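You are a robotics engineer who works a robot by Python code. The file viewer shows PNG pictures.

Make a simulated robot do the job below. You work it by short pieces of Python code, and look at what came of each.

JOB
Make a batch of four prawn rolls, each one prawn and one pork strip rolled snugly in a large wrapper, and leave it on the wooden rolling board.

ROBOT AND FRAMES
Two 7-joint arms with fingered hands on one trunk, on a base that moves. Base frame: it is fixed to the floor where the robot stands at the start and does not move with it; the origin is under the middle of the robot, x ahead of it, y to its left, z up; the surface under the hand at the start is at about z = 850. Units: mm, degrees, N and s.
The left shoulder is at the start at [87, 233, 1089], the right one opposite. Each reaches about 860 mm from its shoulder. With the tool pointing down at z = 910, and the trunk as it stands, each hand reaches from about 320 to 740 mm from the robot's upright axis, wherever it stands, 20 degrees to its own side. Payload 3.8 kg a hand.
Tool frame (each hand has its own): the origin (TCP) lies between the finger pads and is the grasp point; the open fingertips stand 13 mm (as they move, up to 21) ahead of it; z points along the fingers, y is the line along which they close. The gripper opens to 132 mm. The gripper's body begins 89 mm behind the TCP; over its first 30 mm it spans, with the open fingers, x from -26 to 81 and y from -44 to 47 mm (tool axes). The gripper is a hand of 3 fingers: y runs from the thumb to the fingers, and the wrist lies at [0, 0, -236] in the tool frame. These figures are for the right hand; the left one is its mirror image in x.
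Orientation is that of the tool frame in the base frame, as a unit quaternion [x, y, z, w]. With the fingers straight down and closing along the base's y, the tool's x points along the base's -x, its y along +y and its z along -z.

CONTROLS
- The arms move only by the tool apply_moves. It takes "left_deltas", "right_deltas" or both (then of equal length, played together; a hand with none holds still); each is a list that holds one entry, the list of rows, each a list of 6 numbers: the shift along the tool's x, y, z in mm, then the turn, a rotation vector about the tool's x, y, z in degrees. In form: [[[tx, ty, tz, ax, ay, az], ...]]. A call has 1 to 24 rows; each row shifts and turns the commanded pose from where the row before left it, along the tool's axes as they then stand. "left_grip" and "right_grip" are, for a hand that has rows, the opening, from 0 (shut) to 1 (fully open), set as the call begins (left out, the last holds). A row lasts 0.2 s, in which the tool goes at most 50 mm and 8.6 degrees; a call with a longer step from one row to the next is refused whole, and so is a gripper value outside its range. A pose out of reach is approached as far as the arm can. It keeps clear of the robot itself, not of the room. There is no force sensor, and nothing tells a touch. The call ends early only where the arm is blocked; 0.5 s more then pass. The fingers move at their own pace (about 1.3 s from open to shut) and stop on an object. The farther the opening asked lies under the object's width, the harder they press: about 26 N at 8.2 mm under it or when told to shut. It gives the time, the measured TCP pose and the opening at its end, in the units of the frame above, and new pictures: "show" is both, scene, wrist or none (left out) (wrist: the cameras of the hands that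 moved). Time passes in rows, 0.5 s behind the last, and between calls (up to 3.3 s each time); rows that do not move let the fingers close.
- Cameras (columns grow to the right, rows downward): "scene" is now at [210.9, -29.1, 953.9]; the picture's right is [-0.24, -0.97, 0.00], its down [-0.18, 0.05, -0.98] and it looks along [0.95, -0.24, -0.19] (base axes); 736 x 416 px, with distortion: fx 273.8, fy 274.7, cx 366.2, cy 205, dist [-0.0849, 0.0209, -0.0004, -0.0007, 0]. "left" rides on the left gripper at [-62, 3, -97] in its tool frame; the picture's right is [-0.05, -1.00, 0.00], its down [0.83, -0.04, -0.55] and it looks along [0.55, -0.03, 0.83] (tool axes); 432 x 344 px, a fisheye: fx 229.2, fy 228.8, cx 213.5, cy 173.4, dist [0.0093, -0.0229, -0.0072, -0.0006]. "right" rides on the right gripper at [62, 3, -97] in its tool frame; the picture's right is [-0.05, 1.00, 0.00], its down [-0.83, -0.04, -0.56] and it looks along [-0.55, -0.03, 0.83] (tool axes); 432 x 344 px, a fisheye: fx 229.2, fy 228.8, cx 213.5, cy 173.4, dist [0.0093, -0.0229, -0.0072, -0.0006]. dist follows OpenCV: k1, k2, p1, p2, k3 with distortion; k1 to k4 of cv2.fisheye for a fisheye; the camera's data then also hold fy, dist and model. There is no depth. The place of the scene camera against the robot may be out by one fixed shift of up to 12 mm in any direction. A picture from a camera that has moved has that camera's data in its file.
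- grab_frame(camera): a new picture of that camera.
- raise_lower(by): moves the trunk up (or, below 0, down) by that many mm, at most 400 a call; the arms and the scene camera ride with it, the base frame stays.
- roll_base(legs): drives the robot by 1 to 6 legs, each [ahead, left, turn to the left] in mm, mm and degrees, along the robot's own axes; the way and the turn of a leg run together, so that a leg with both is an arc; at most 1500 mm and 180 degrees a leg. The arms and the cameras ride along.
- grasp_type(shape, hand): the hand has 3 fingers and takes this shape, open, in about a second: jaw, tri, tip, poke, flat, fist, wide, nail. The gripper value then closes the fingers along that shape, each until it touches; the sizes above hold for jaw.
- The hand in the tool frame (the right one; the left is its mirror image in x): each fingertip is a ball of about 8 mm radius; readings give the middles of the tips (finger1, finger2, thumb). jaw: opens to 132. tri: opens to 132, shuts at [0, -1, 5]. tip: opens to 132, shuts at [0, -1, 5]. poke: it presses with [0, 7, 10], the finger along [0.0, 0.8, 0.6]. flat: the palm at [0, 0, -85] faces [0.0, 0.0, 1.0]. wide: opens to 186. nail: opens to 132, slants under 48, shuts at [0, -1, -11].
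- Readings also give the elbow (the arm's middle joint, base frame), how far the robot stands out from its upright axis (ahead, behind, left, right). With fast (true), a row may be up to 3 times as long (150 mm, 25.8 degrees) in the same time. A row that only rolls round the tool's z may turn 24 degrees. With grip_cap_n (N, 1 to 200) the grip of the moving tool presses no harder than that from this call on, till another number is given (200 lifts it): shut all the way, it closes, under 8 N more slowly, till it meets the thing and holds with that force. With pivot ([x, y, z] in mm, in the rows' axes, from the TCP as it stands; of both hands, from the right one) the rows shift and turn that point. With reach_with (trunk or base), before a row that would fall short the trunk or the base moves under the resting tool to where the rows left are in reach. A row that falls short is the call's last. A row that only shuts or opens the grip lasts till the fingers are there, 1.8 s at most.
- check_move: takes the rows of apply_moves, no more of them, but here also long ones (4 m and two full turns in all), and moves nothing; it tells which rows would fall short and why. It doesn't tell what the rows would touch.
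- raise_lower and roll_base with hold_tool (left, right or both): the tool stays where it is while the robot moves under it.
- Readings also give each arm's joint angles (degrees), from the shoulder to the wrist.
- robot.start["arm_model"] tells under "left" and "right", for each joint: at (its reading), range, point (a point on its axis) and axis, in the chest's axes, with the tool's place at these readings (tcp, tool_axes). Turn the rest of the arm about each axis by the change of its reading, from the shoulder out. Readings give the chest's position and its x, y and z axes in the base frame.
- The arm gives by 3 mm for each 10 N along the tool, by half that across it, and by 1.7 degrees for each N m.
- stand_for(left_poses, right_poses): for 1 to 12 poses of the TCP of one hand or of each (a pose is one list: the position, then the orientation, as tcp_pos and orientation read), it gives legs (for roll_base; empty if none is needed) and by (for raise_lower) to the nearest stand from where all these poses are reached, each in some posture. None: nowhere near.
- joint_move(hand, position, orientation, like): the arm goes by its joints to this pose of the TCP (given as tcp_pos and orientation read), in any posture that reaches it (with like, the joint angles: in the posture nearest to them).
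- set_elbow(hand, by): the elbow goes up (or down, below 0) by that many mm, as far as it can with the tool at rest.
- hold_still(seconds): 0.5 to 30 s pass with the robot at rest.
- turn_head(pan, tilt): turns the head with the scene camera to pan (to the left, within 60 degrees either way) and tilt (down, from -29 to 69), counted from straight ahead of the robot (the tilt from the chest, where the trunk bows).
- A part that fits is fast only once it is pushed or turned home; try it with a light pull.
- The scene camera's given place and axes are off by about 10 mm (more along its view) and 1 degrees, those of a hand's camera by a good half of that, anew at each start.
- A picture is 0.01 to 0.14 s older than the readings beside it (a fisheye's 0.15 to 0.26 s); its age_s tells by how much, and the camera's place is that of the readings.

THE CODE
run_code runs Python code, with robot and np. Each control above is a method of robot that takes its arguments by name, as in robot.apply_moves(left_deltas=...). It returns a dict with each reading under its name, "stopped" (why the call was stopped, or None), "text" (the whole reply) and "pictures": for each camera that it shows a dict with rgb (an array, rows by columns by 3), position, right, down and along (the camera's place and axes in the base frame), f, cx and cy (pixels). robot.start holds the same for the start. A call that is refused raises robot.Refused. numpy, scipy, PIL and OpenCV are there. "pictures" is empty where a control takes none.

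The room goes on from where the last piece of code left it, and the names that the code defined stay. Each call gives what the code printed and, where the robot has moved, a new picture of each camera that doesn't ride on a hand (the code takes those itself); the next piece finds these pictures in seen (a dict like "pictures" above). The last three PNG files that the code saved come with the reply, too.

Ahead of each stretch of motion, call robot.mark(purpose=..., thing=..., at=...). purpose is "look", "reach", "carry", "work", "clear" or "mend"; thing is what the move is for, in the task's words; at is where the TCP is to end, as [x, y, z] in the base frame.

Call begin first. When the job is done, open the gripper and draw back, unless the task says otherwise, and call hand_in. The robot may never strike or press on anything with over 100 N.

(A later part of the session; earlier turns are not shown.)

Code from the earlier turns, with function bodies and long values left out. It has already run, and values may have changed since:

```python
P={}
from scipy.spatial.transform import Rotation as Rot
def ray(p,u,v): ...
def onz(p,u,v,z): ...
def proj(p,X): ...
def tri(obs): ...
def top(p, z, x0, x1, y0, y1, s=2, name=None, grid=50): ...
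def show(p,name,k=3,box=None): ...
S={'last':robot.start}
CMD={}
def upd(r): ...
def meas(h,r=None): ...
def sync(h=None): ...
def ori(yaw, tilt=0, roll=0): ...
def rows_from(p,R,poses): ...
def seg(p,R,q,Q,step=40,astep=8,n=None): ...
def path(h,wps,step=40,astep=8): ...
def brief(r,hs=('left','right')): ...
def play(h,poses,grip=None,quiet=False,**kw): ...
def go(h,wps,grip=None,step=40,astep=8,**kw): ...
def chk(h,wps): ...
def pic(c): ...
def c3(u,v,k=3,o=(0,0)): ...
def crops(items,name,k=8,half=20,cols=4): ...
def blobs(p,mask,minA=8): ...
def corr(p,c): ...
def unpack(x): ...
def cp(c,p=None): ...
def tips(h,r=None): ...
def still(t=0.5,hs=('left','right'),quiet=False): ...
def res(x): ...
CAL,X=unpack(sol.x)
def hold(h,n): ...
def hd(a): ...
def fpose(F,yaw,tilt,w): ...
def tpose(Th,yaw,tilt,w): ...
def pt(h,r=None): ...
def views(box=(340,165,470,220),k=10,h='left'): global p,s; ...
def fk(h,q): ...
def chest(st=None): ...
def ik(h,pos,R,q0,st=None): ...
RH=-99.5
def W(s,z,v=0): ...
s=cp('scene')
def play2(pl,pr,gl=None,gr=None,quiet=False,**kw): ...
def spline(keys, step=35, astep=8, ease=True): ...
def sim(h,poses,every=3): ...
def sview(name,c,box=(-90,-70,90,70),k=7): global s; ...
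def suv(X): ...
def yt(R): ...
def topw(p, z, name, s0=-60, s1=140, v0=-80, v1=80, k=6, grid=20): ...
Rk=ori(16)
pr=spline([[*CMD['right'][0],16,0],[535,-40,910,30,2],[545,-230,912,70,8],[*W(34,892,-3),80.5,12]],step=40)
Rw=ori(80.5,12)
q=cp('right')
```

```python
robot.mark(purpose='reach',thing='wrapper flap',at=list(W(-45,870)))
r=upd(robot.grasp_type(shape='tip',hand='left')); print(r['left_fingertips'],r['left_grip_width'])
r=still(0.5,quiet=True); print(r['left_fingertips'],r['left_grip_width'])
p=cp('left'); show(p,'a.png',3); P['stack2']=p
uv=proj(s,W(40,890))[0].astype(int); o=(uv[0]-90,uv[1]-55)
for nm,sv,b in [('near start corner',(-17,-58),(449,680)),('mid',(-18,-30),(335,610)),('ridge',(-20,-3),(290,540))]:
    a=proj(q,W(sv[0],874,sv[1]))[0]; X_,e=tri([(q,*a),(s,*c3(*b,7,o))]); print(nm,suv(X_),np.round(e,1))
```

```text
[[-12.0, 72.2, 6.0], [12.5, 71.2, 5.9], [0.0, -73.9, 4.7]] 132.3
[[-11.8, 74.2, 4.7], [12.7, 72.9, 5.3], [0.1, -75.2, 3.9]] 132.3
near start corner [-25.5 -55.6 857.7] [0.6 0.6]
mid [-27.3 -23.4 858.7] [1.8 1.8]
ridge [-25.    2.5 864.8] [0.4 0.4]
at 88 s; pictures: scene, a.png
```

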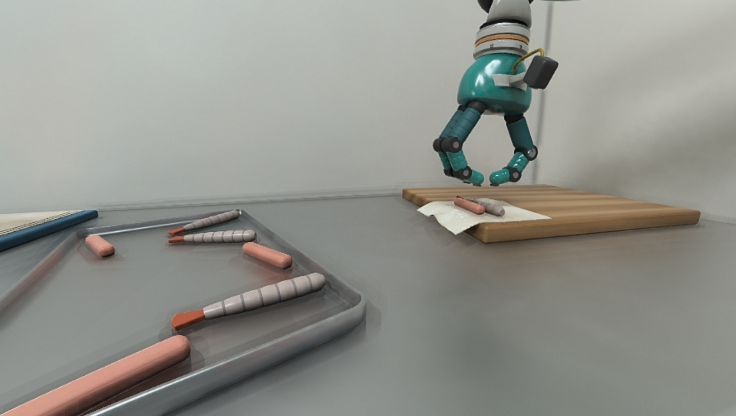

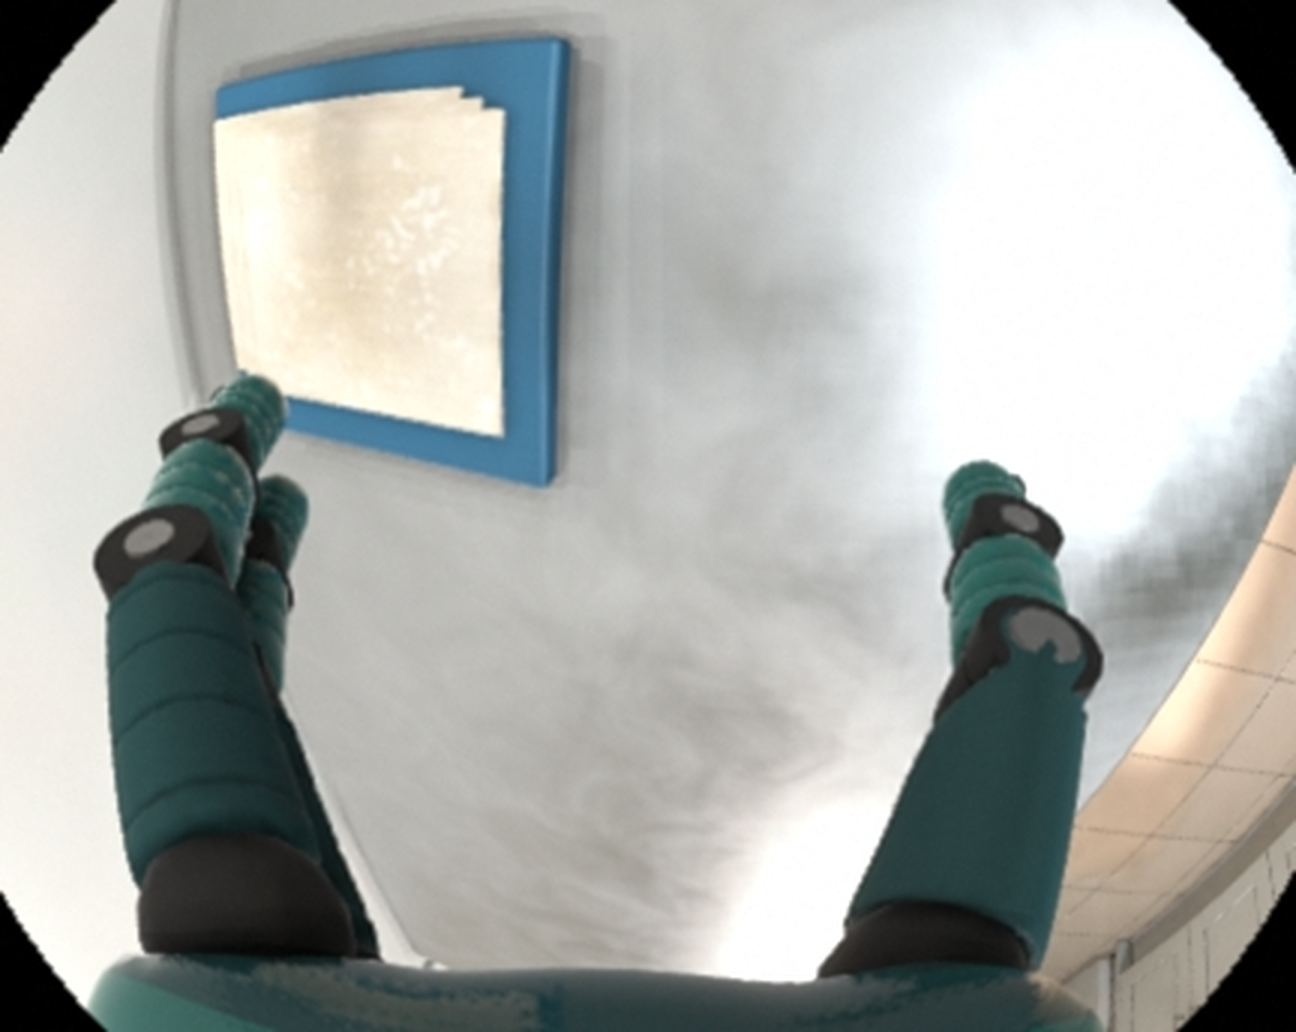

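```python
sync()
LY=RH+90
robot.mark(purpose='reach',thing='wrapper flap',at=list(W(-62,880)))
pl=spline([[*CMD['left'][0],-4.5,18,0],[575,100,955,-7,8,-22],[575,-110,925,LY,0,-45],[*W(-66,885),LY,0,-50]],step=40)
pr=spline([[*CMD['right'][0],80.5,4,0],[*W(75,897,0),80.5,1,0],[*W(87,878,0),80.5,0,0]],step=8)
sim('left',pl,4)
r=play2(pl,pr,gl=40/132,gr=0.0); r=still(0.5,quiet=True); pt('left'); pt('right')
print([suv(t) for t in tips('left')])
p=cp('left'); show(p,'a.png',3); sview('b.png',W(10,920),(-140,-110,120,60),5)
```

```text
0 [571. 274. 960.] [104.  99. -61. 123.  97. -81.  50.] 0.0 [ 310.  515. 1159.]
4 [575. 115. 956.] [106.  79. -61. 114. 106. -76.  57.] 0.0 [ 404.  457. 1130.]
8 [575. -42. 939.] [103.  58. -60. 102. 109. -64.  58.] 0.0 [ 468.  373. 1078.]
12 [ 569. -193.  894.] [101.  36. -64.  87. 104. -51.  58.] 0.0 [ 495.  264. 1025.]
13 [ 567. -211.  885.] [101.  33. -65.  85. 103. -50.  58.] 0.0 [ 495.  248. 1020.]
t=91.3 stopped=None
 left: [ 568.5 -211.2  885.8] cmd-meas [-1.   0.6 -0.8] dR 0.6 w=40.8 J=[101.1, 32.7, -64.5, 83.7, 103.4, -50.5, 56.8] elb=[491.8, 245.3, 1024.4]
 right: [ 541.6 -359.5  878.3] cmd-meas [ 0.6 -2.  -0.3] dR 0.3 w=0.0 J=[109.2, 89.2, -81.2, 106.9, 100.4, -82.8, -42.8] elb=[292.3, -517.0, 1147.5]
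   F [ 594.2 -219.8  882. ] Th [ 538.8 -209.   883.4] w 40.8 d [-0.5  0.6 -0.6] [[-12.2, 26.6, 4.7], [12.3, 28.1, 5.9], [0.0, -29.1, 3.7]]
   F [ 542.2 -356.5  889.1] Th [ 540.  -365.6  891.2] w 0.0 d [ 0.7 -2.1 -0.3] [[12.2, 3.4, -11.2], [-12.6, 2.5, -10.4], [0.5, -6.4, -12.9]]
[array([-53.9,  27.2, 891.7]), array([-68.8,  28.7, 872.2]), array([-62.9, -28.5, 883.4])]
at 93 s; pictures: scene, a.png, b.png
```

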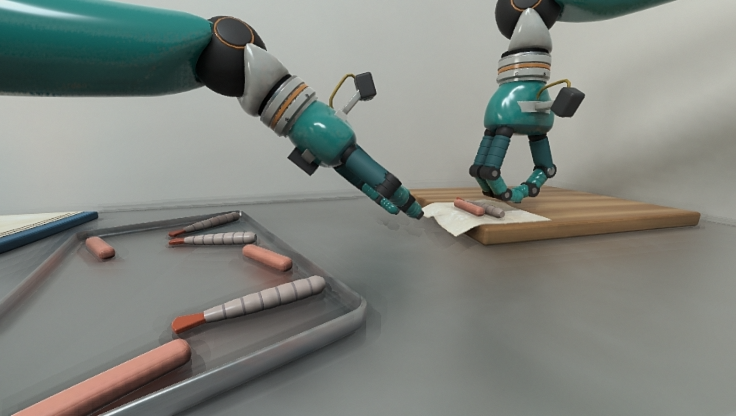

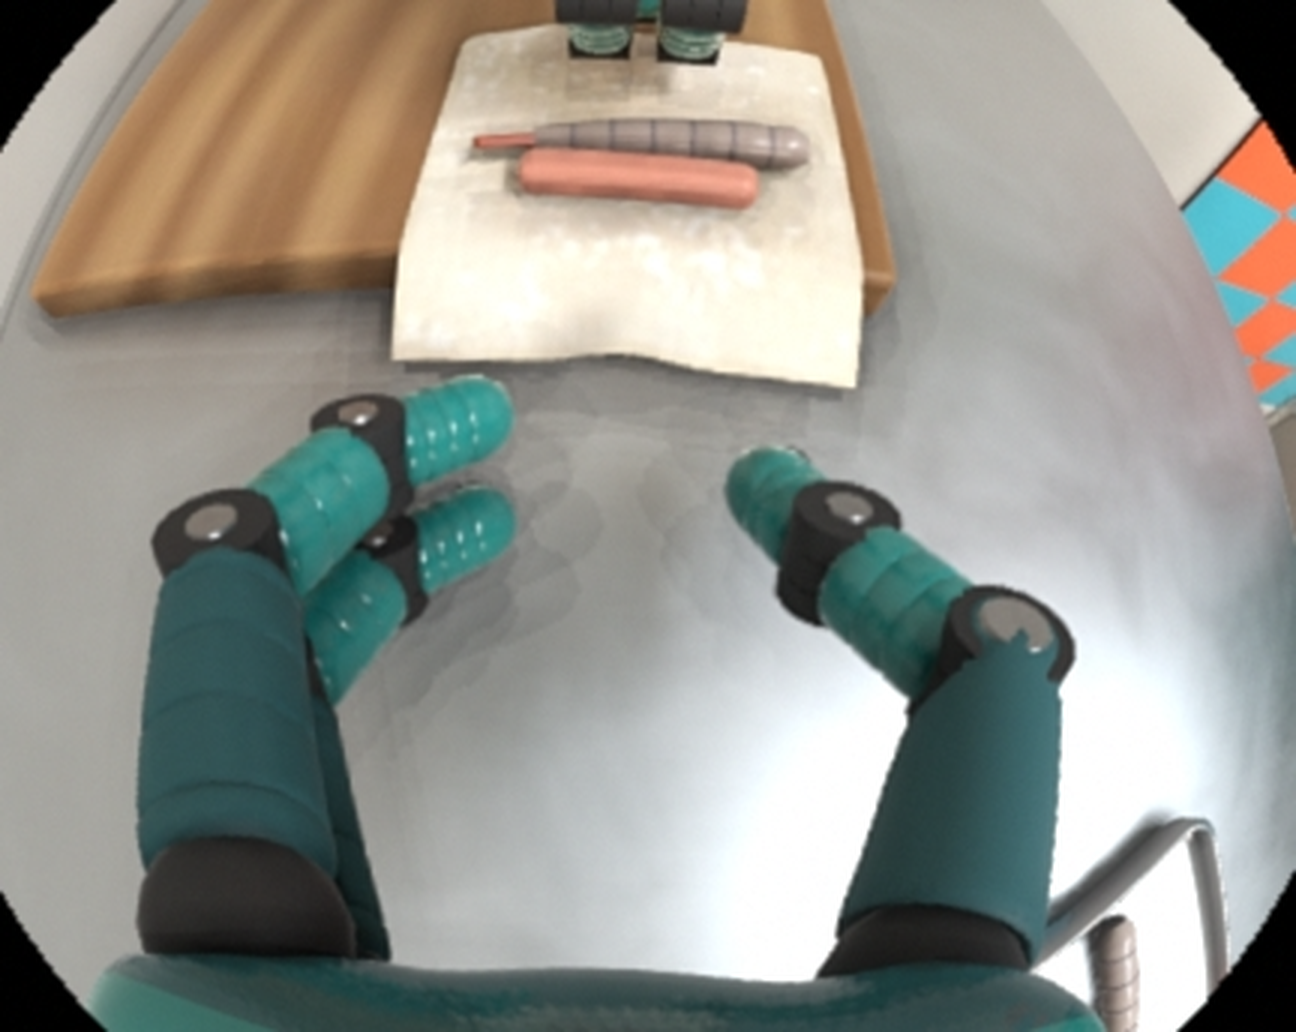

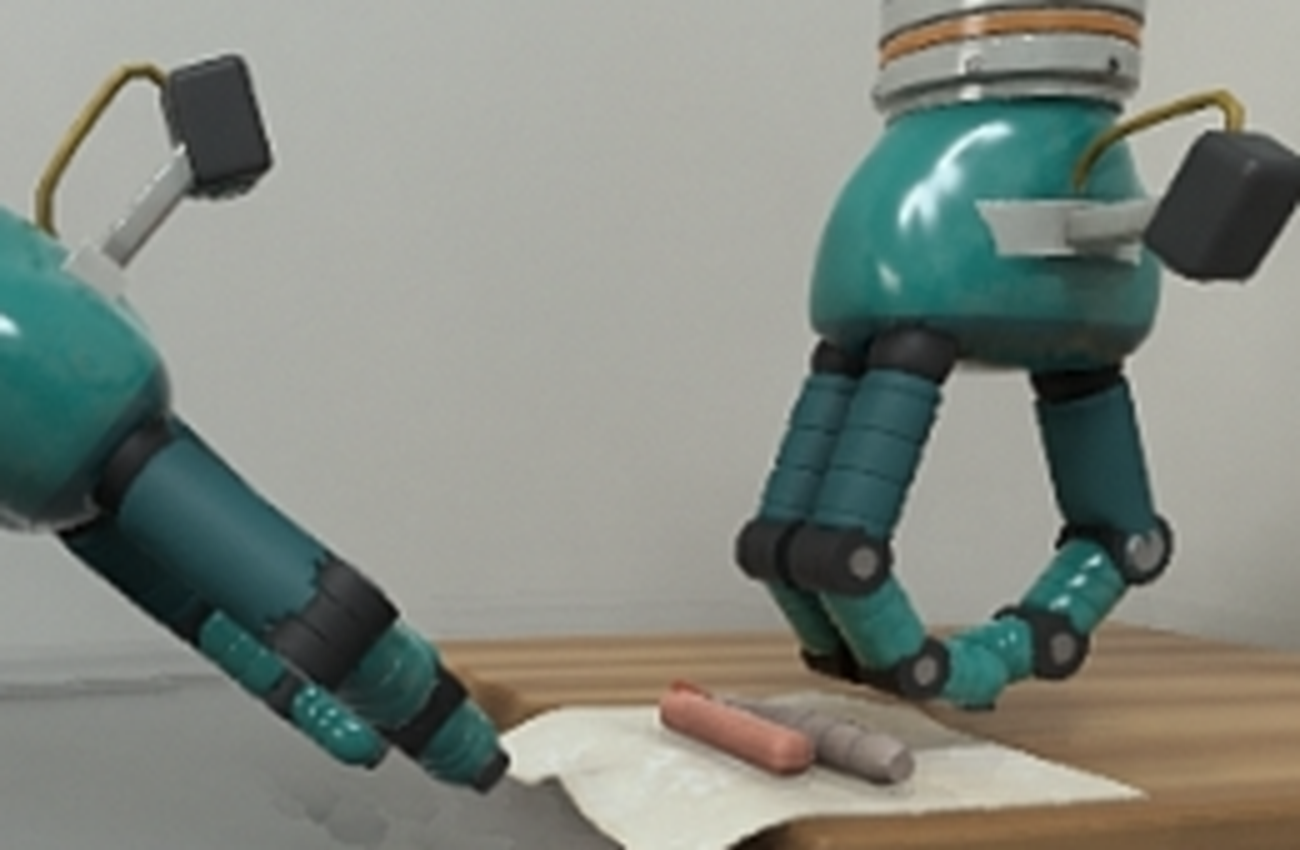

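```python
def touch(h,zs,thr=0.7):
    # step down through the commanded heights till the measured height lags
    p0,R=CMD[h]; d0=None
    for z in zs:
        r=go(h,[([p0[0],p0[1],z],R)],step=5,quiet=True); d=(CMD[h][0]-meas(h)[0])[2]; print('  z',z,'meas',meas(h)[0][2],'d %.1f'%d)
        if d0 is None: d0=d
        if d<d0-thr: return True
        d0=max(d0,d)
    return False
robot.mark(purpose='work',thing='wrapper',at=list(W(97,869)))
sync('right'); Rw=ori(80.5)
r=go('right',[(W(84,874,0),Rw)],quiet=True)
print(touch('right',[872,870.5,869.2,868,866.8]))
p=cp('left'); show(p,'a.png',3); sview('b.png',W(40,890),(-90,-55,90,55))
```

```text
z 872 meas 872.2 d -0.2
  z 870.5 meas 869.5 d 1.0
  z 869.2 meas 869.4 d -0.2
True
at 96 s; pictures: scene, a.png, b.png
```

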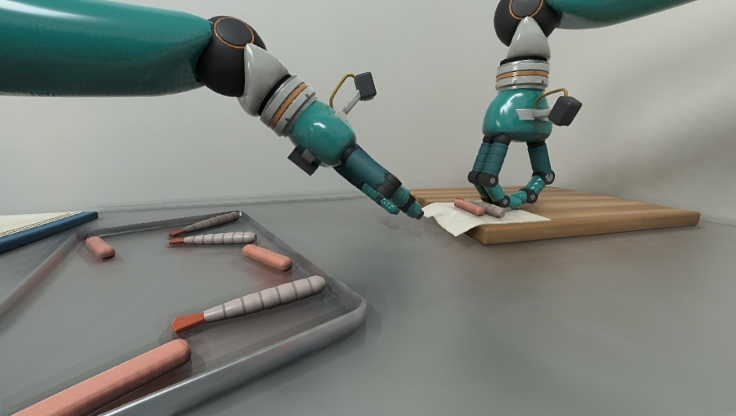

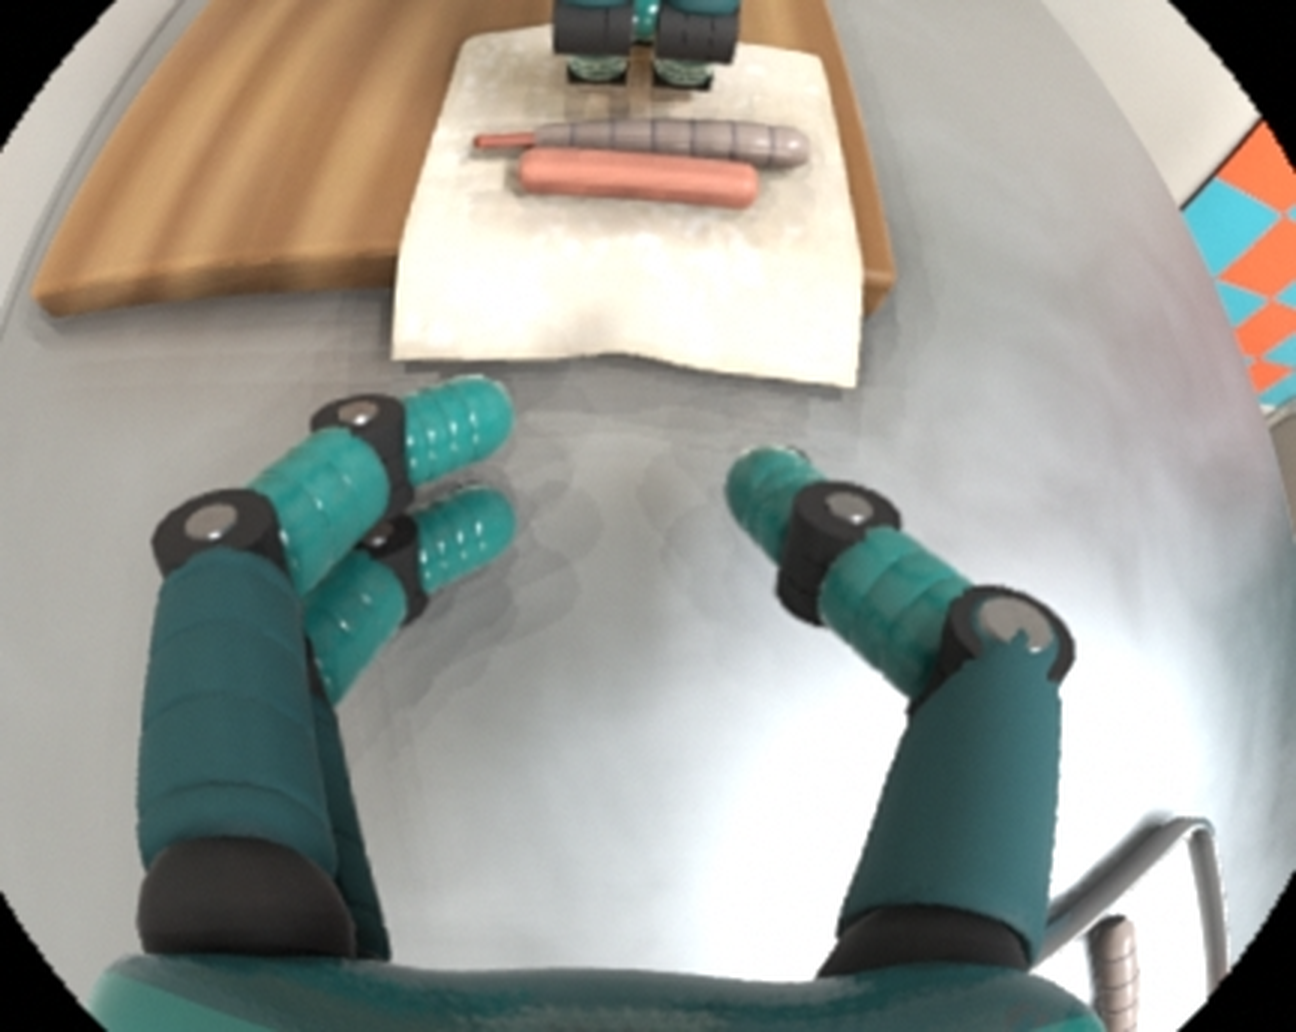

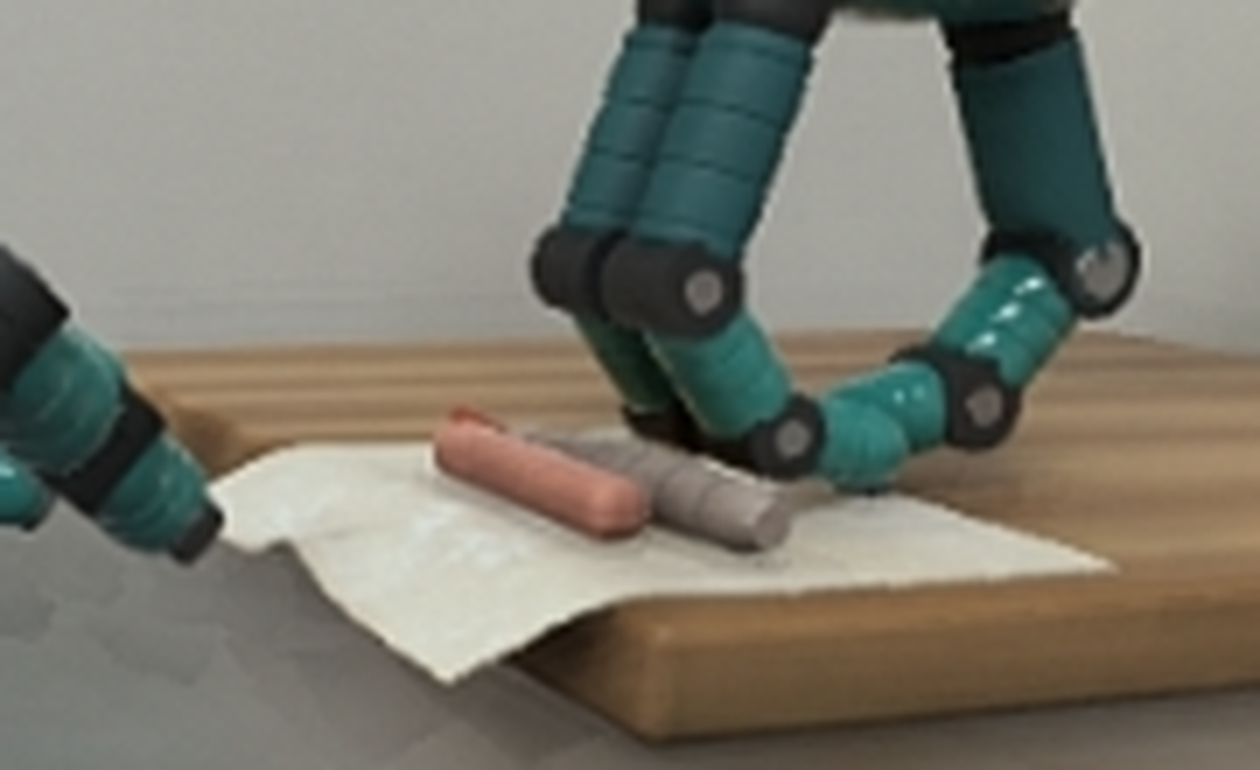

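```python
r=go('right',[(W(84,868,0),Rw),(W(97,868,0),Rw)],step=4,quiet=True); r=still(0.5,quiet=True); pt('right'); print(suv(meas('right')[0]))
p=cp('left'); show(p,'a.png',3); sview('b.png',W(40,890),(-90,-55,90,55))
```

```text
F [ 541.9 -369.2  879.8] Th [ 539.6 -378.3  881.9] w 0.0 d [-0.6  0.7 -1. ] [[12.2, 3.4, -11.2], [-12.6, 2.5, -10.4], [0.5, -6.4, -12.9]]
[ 97.6   0.8 869. ]
at 101 s; pictures: scene, a.png, b.png
```

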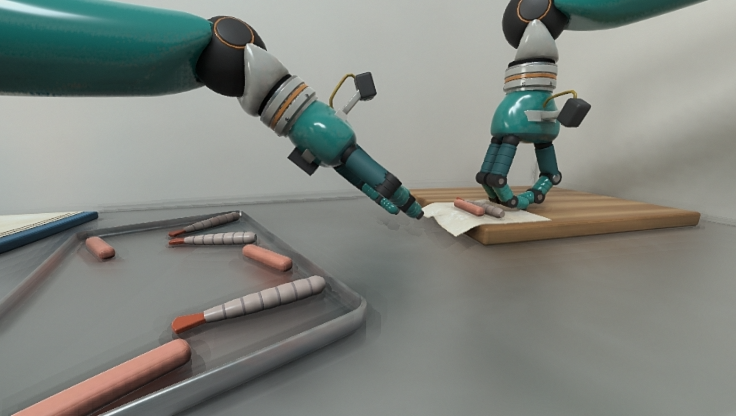

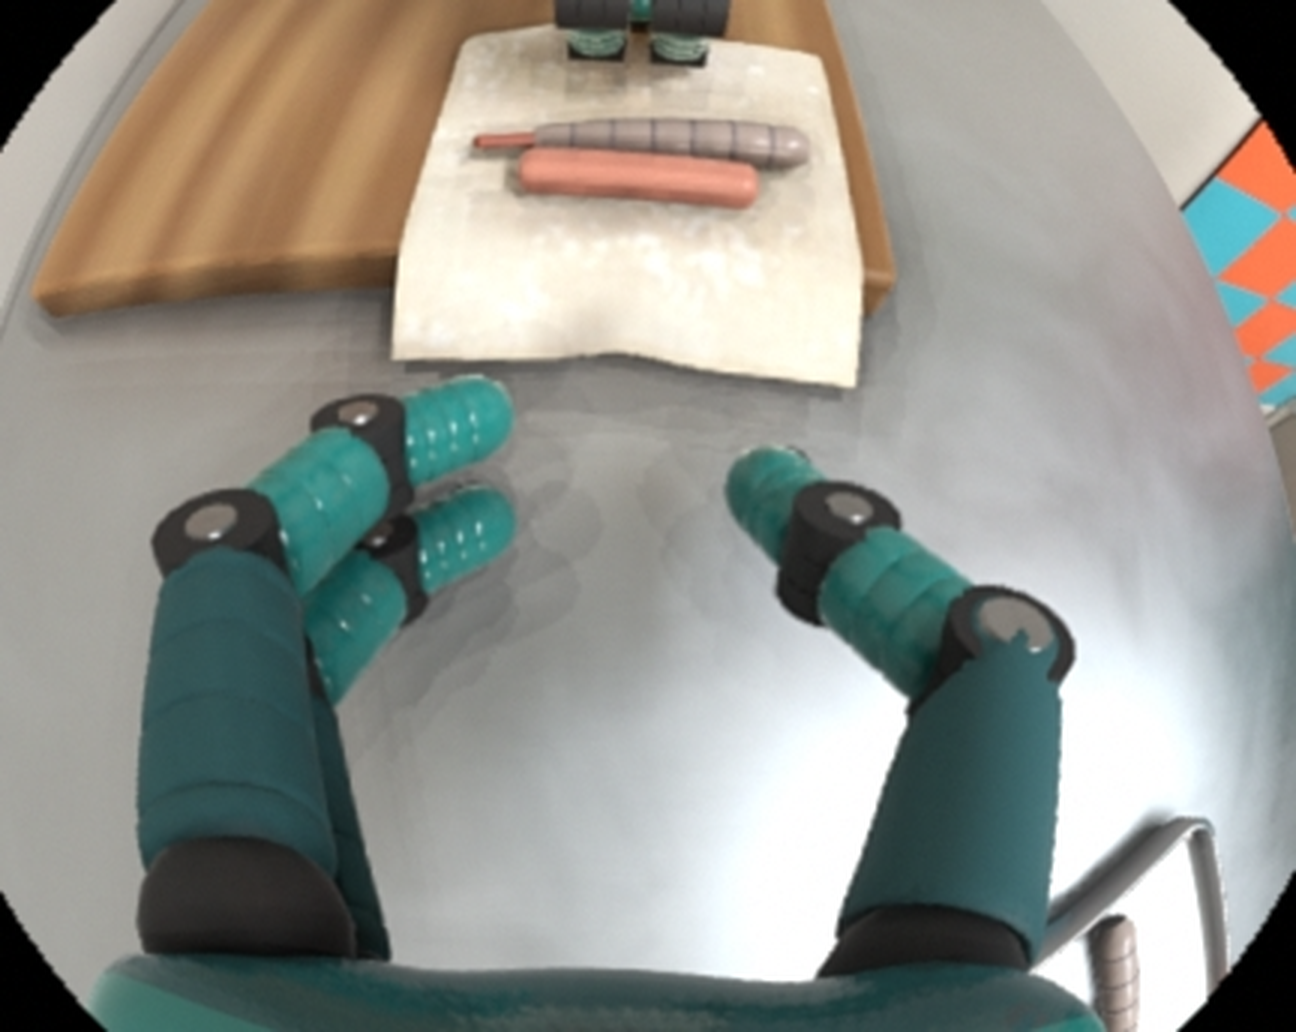

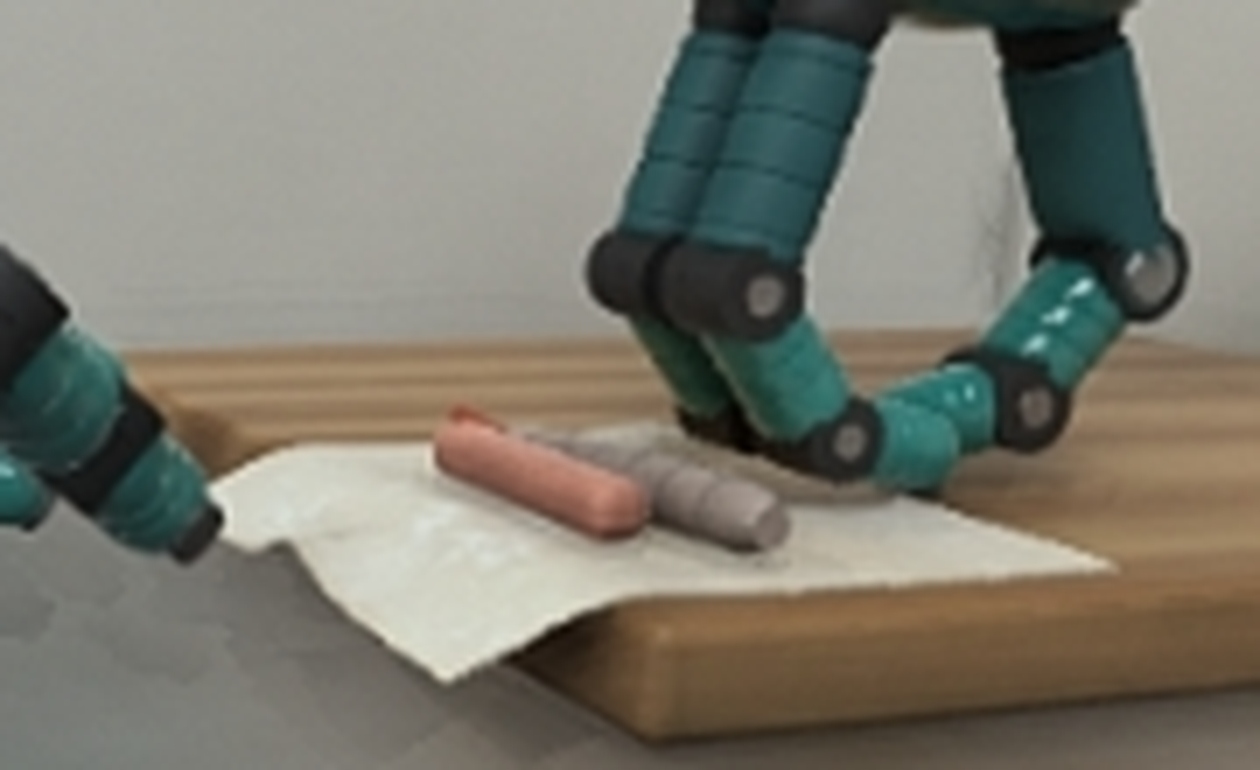

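```python
sync('left')
WL=40.
def LT(s_,z,v,tilt,roll,spin=0,w=None):
    # left pose that puts the thumb tip at W(s,z,v); lean (roll) is about the roll's axis, then tilt about tool x, spin about tool z
    w=WL if w is None else w
    R=ori(LY,0,roll)*Rot.from_rotvec([-np.radians(tilt),0,0])*Rot.from_rotvec([0,0,np.radians(spin)])
    return (W(s_,z,v)-R.apply([0,-9.1-w/2,3.8]),R)
def ltips(): print('   L tips',[suv(t) for t in tips('left')],'d',CMD['left'][0]-meas('left')[0])
e=LT(-40,861,1,20,-50); print([suv(e[0]+e[1].apply(t)) for t in S['last']['left_fingertips']])
robot.mark(purpose='work',thing='wrapper flap',at=list(LT(-14,873,1,20,-50)[0]))
pl=path('left',[LT(-46,866,1,20,-50),LT(-40,861,1,20,-50)],step=10,astep=6)
pr=path('right',[(W(86,868,0),Rw)],step=3)
r=play2(pl,pr,quiet=True); ltips()
p=cp('left'); show(p,'a.png',3); sview('b.png',W(20,890),(-90,-55,90,55))
```

```text
[array([-46.1,  53.6, 882. ]), array([-61.4,  55.5, 862.9]), array([-40.1,   1. , 861.1])]
   L tips [array([-45.6,  52.8, 882.2]), array([-60.3,  53.8, 862.7]), array([-38.8,  -0.7, 860.8])] d [1.9 0.8 0.2]
at 103 s; pictures: scene, a.png, b.png
```

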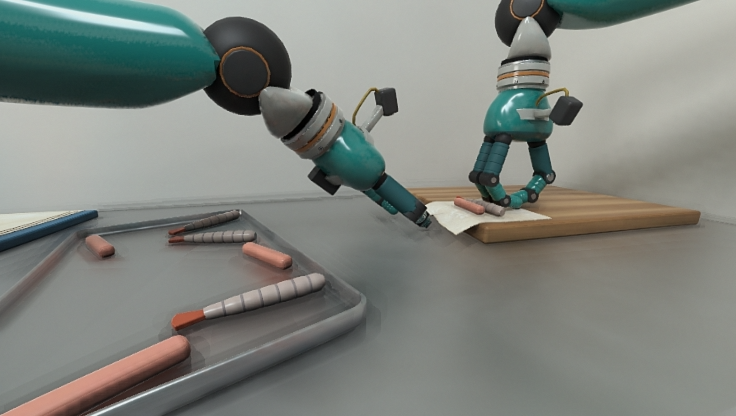

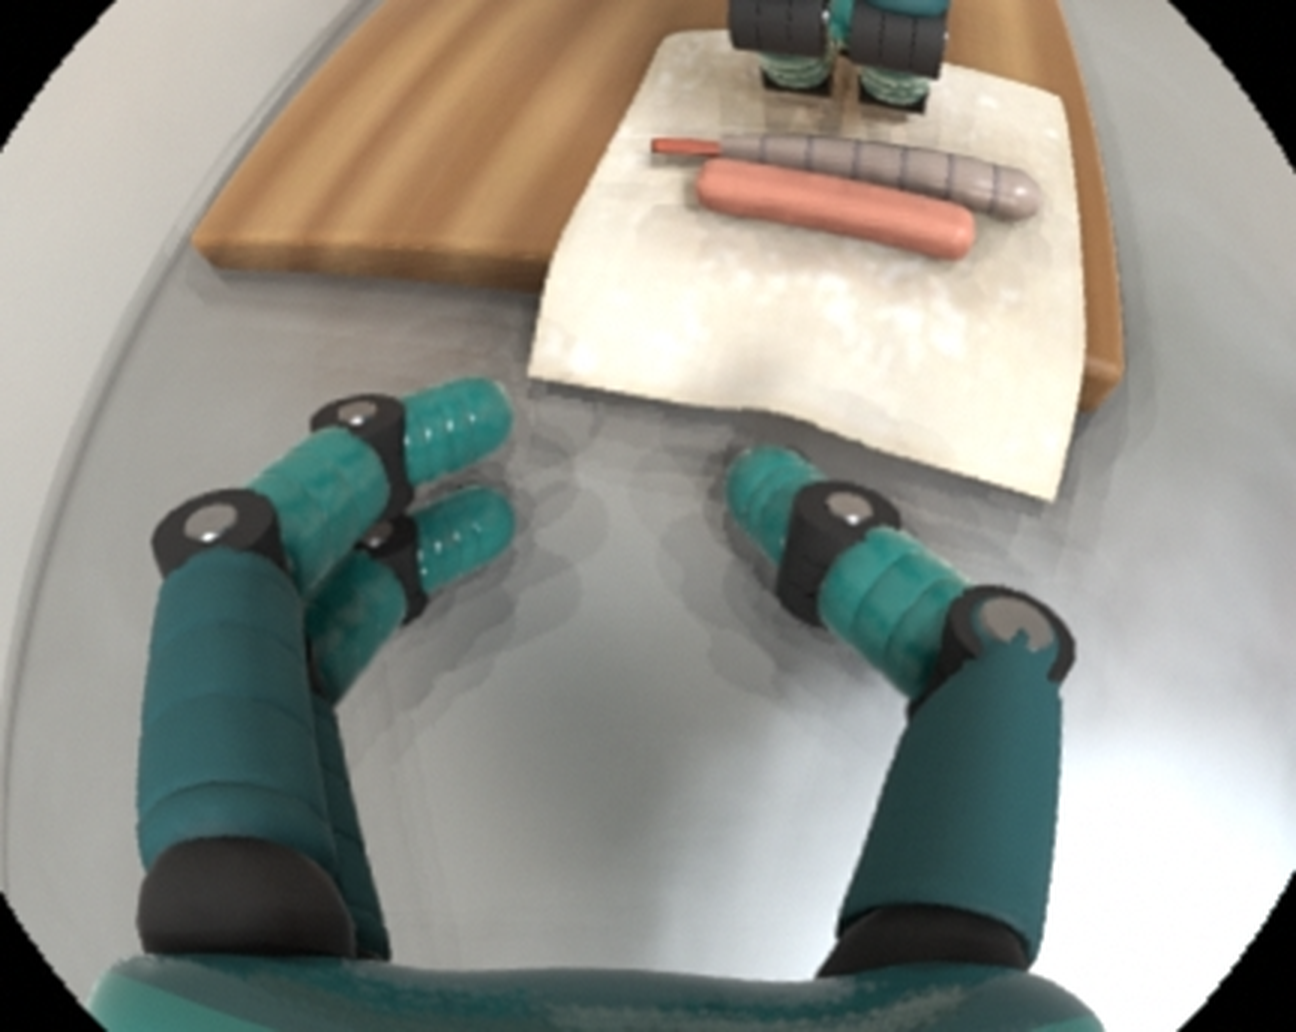

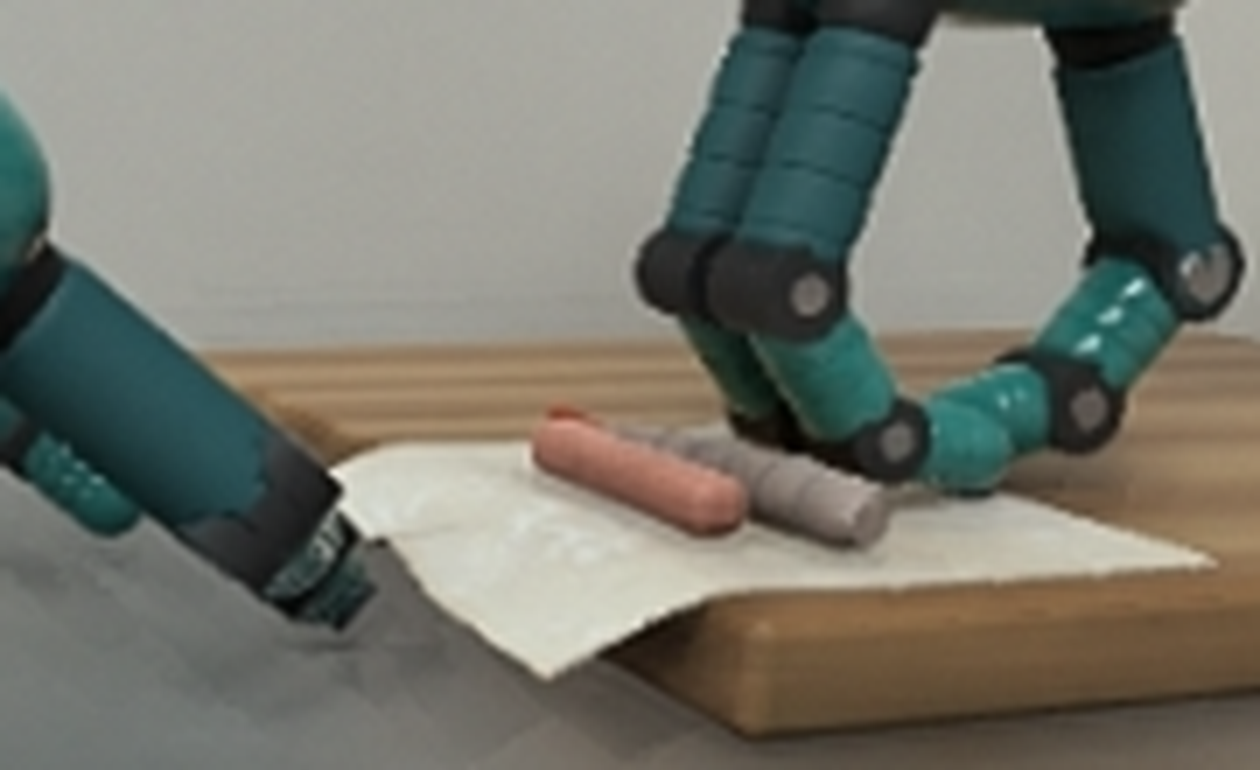

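```python
r=go('left',[LT(-29,861,1,20,-50),LT(-21,864.5,1,20,-50),LT(-15,873,1,20,-50)],step=5,quiet=True); r=still(0.5,quiet=True); ltips()
def lv():
    global p
    p=cp('left'); show(p,'a.png',3); sview('b.png',W(30,890),(-90,-55,90,55))
lv()
```

```text
L tips [array([-19.7,  53. , 895.7]), array([-34.5,  53.9, 876.2]), array([-13. ,  -0.5, 874.3])] d [ 1.8  1.6 -1.3]
at 109 s; pictures: scene, a.png, b.png
```

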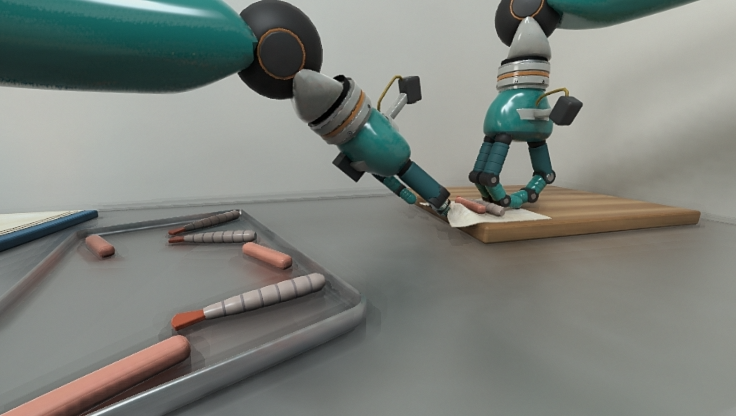

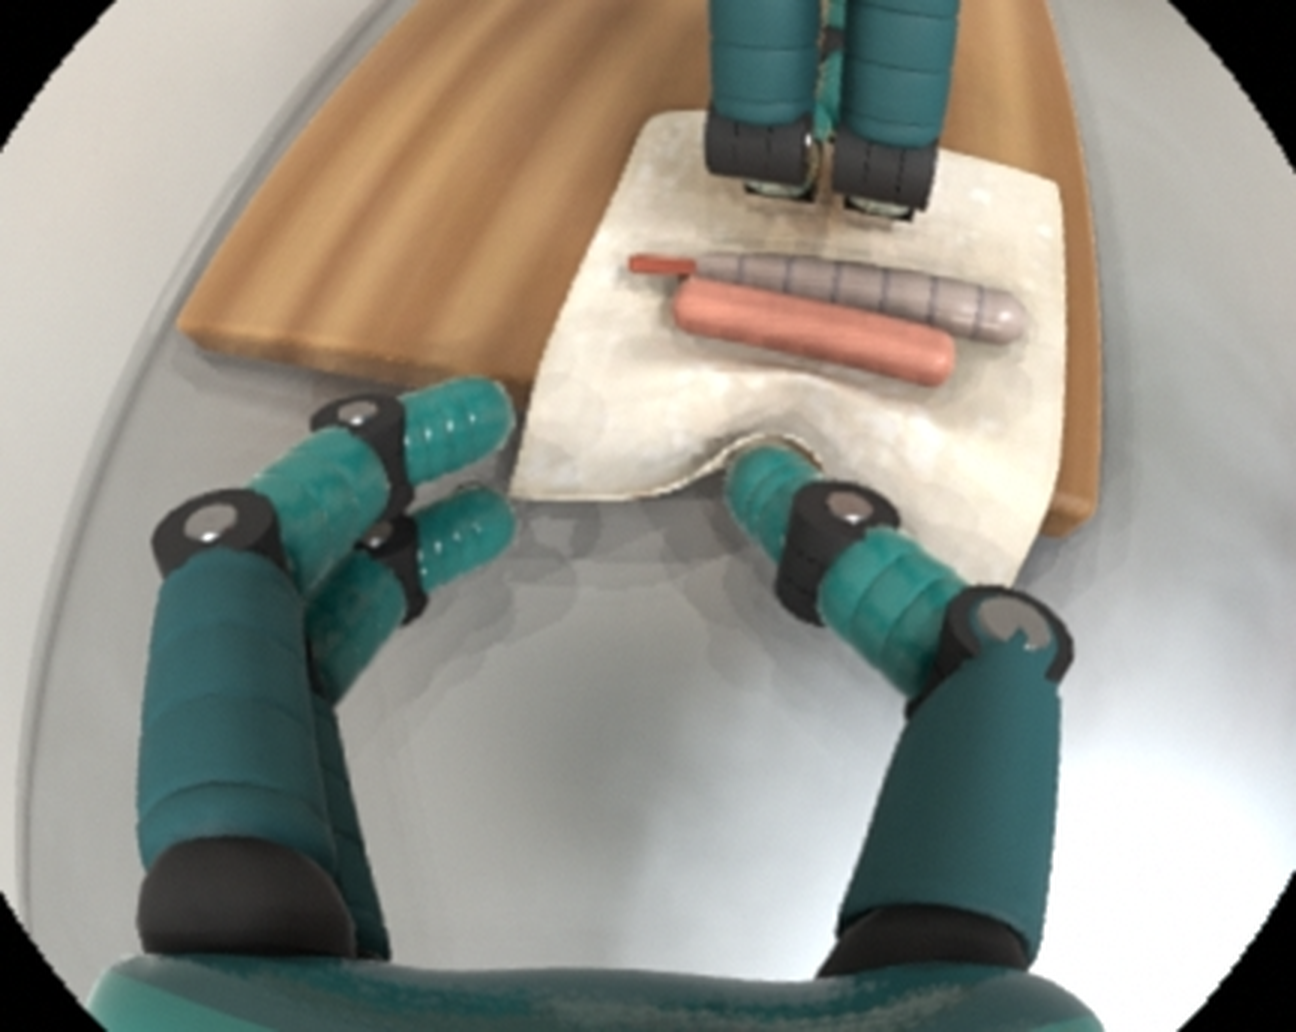

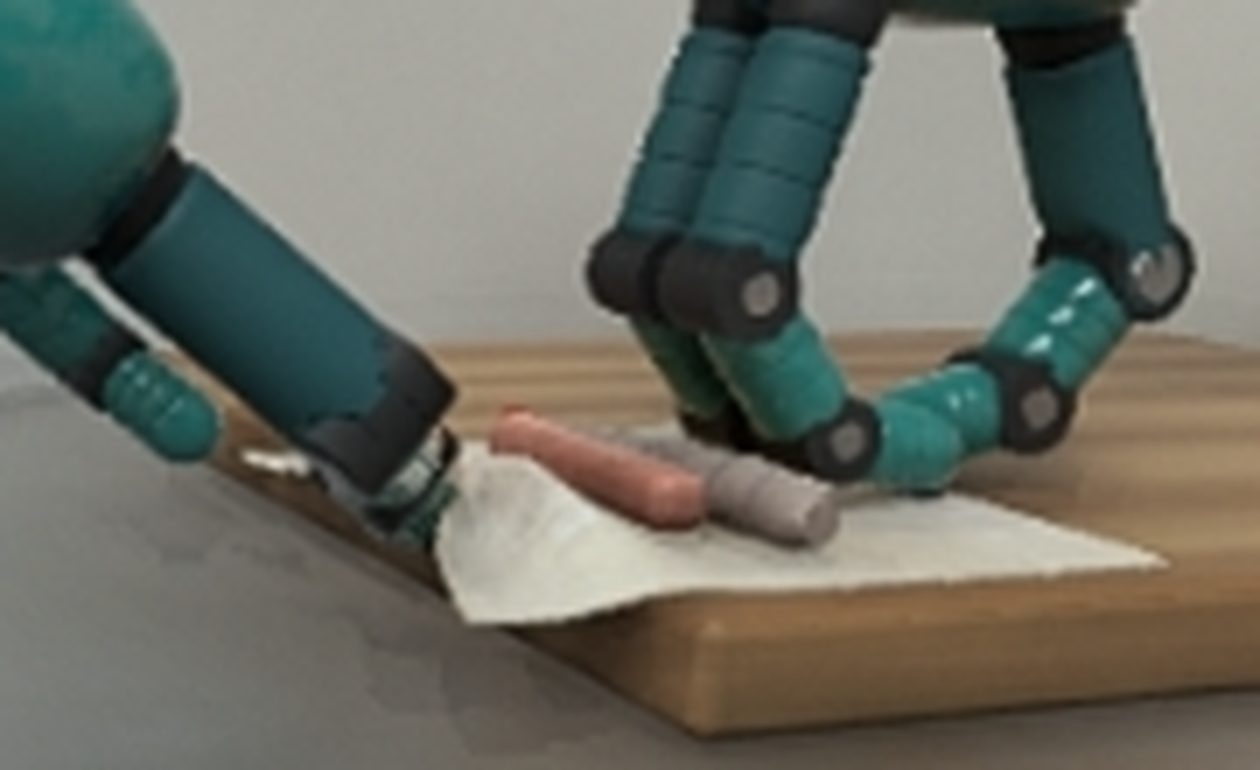

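```python
r=go('left',[LT(-18,882,1,20,-50),LT(-15,892,1,20,-50)],step=5,quiet=True); r=still(0.5,quiet=True); ltips()
lv()
```

```text
L tips [array([-21.3,  52.1, 914.1]), array([-36.1,  53.1, 894.6]), array([-14.6,  -1.4, 892.7])] d [ 2.4 -0.1 -0.7]
at 113 s; pictures: scene, a.png, b.png
```

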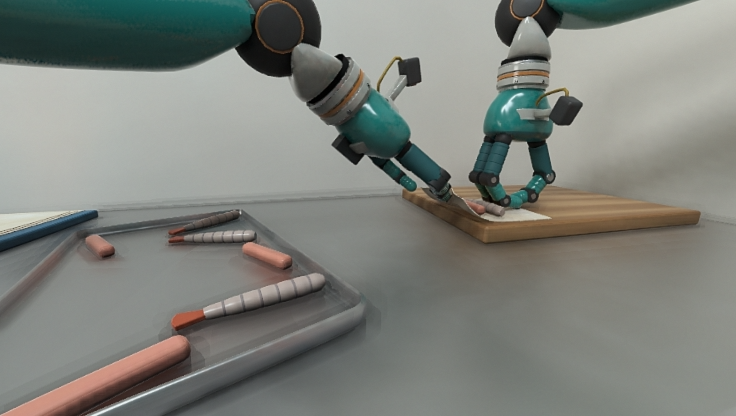

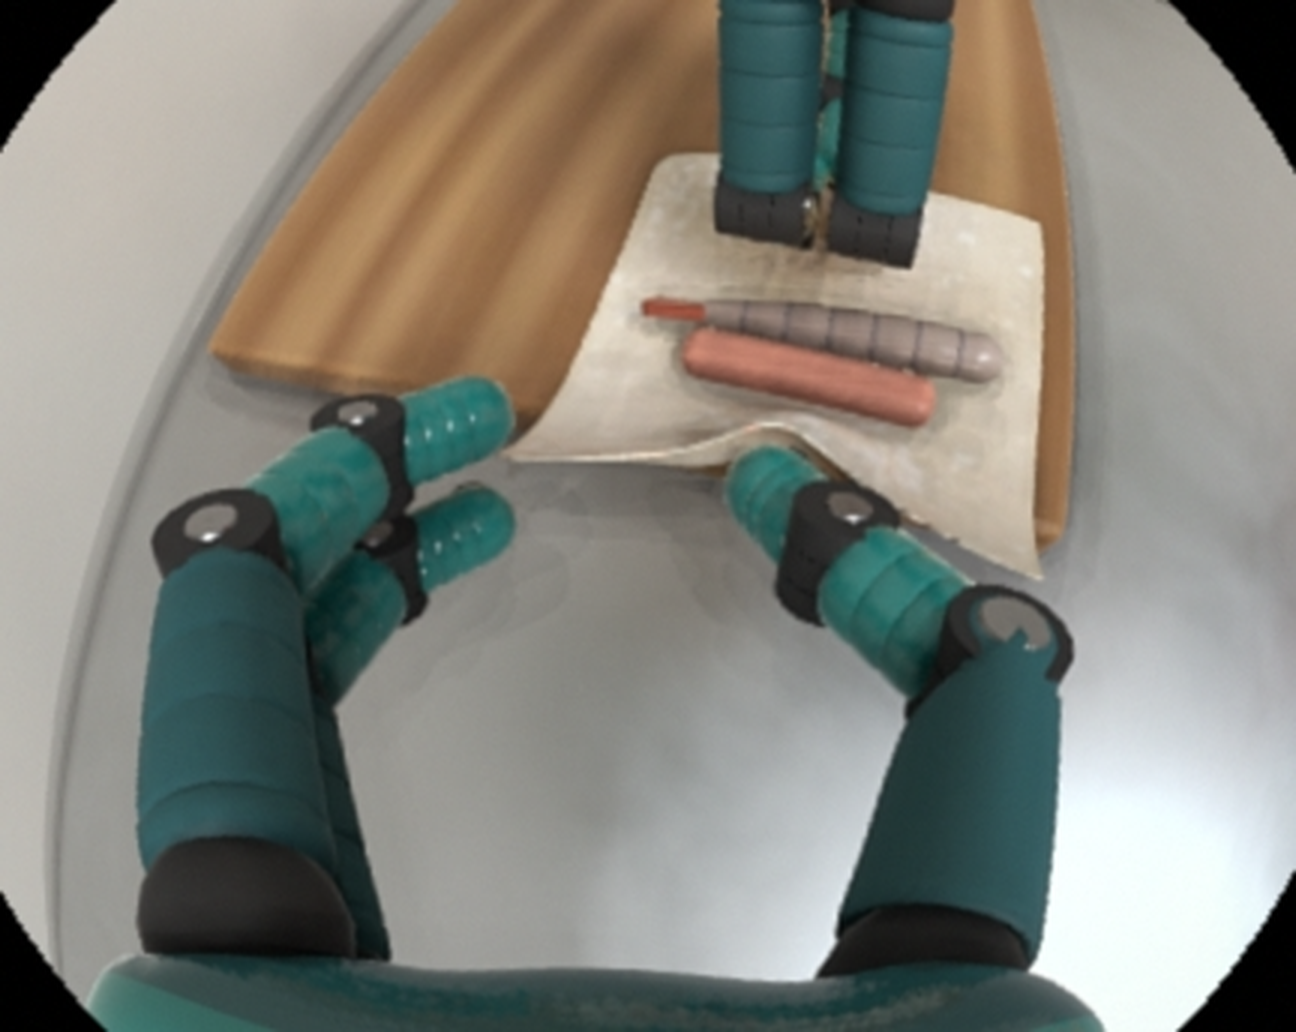

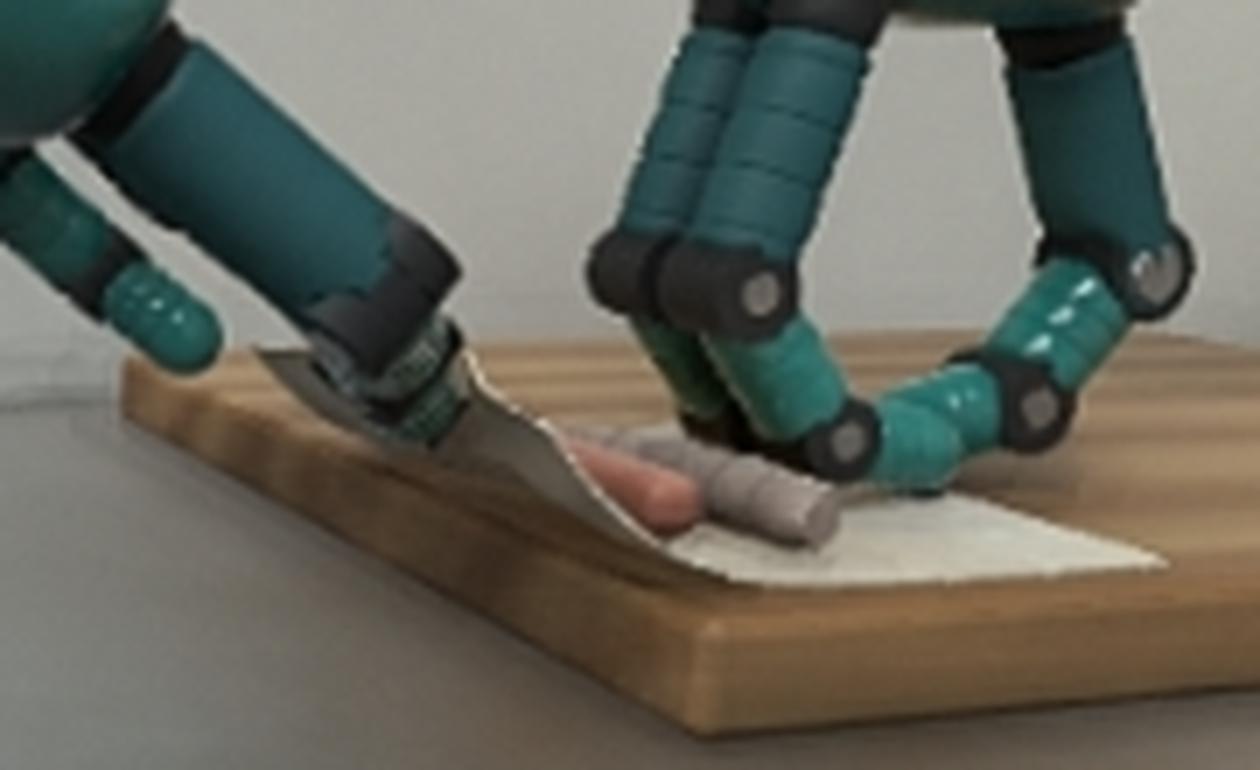

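```python
robot.mark(purpose='work',thing='wrapper flap',at=list(LT(14,898,1,20,-50)[0]))
pr=path('right',[(W(88,878,0),Rw),(W(125,900,0),Rw)],step=15)
pl=[CMD['left']]*1+path('left',[LT(-4,898,1,20,-50),LT(6,900,1,20,-50),LT(14,898,1,20,-50)],step=6)
r=play2(pl,pr,quiet=True); r=still(0.5,quiet=True); ltips()
lv(); q=cp('right'); show(q,'c.png',3)
```

```text
L tips [array([  6.9,  50.9, 920.7]), array([ -7.9,  51.8, 901.2]), array([ 13.6,  -2.6, 899.3])] d [ 3.5 -1.1 -1.3]
at 118 s; pictures: scene, a.png, b.png, c.png
```

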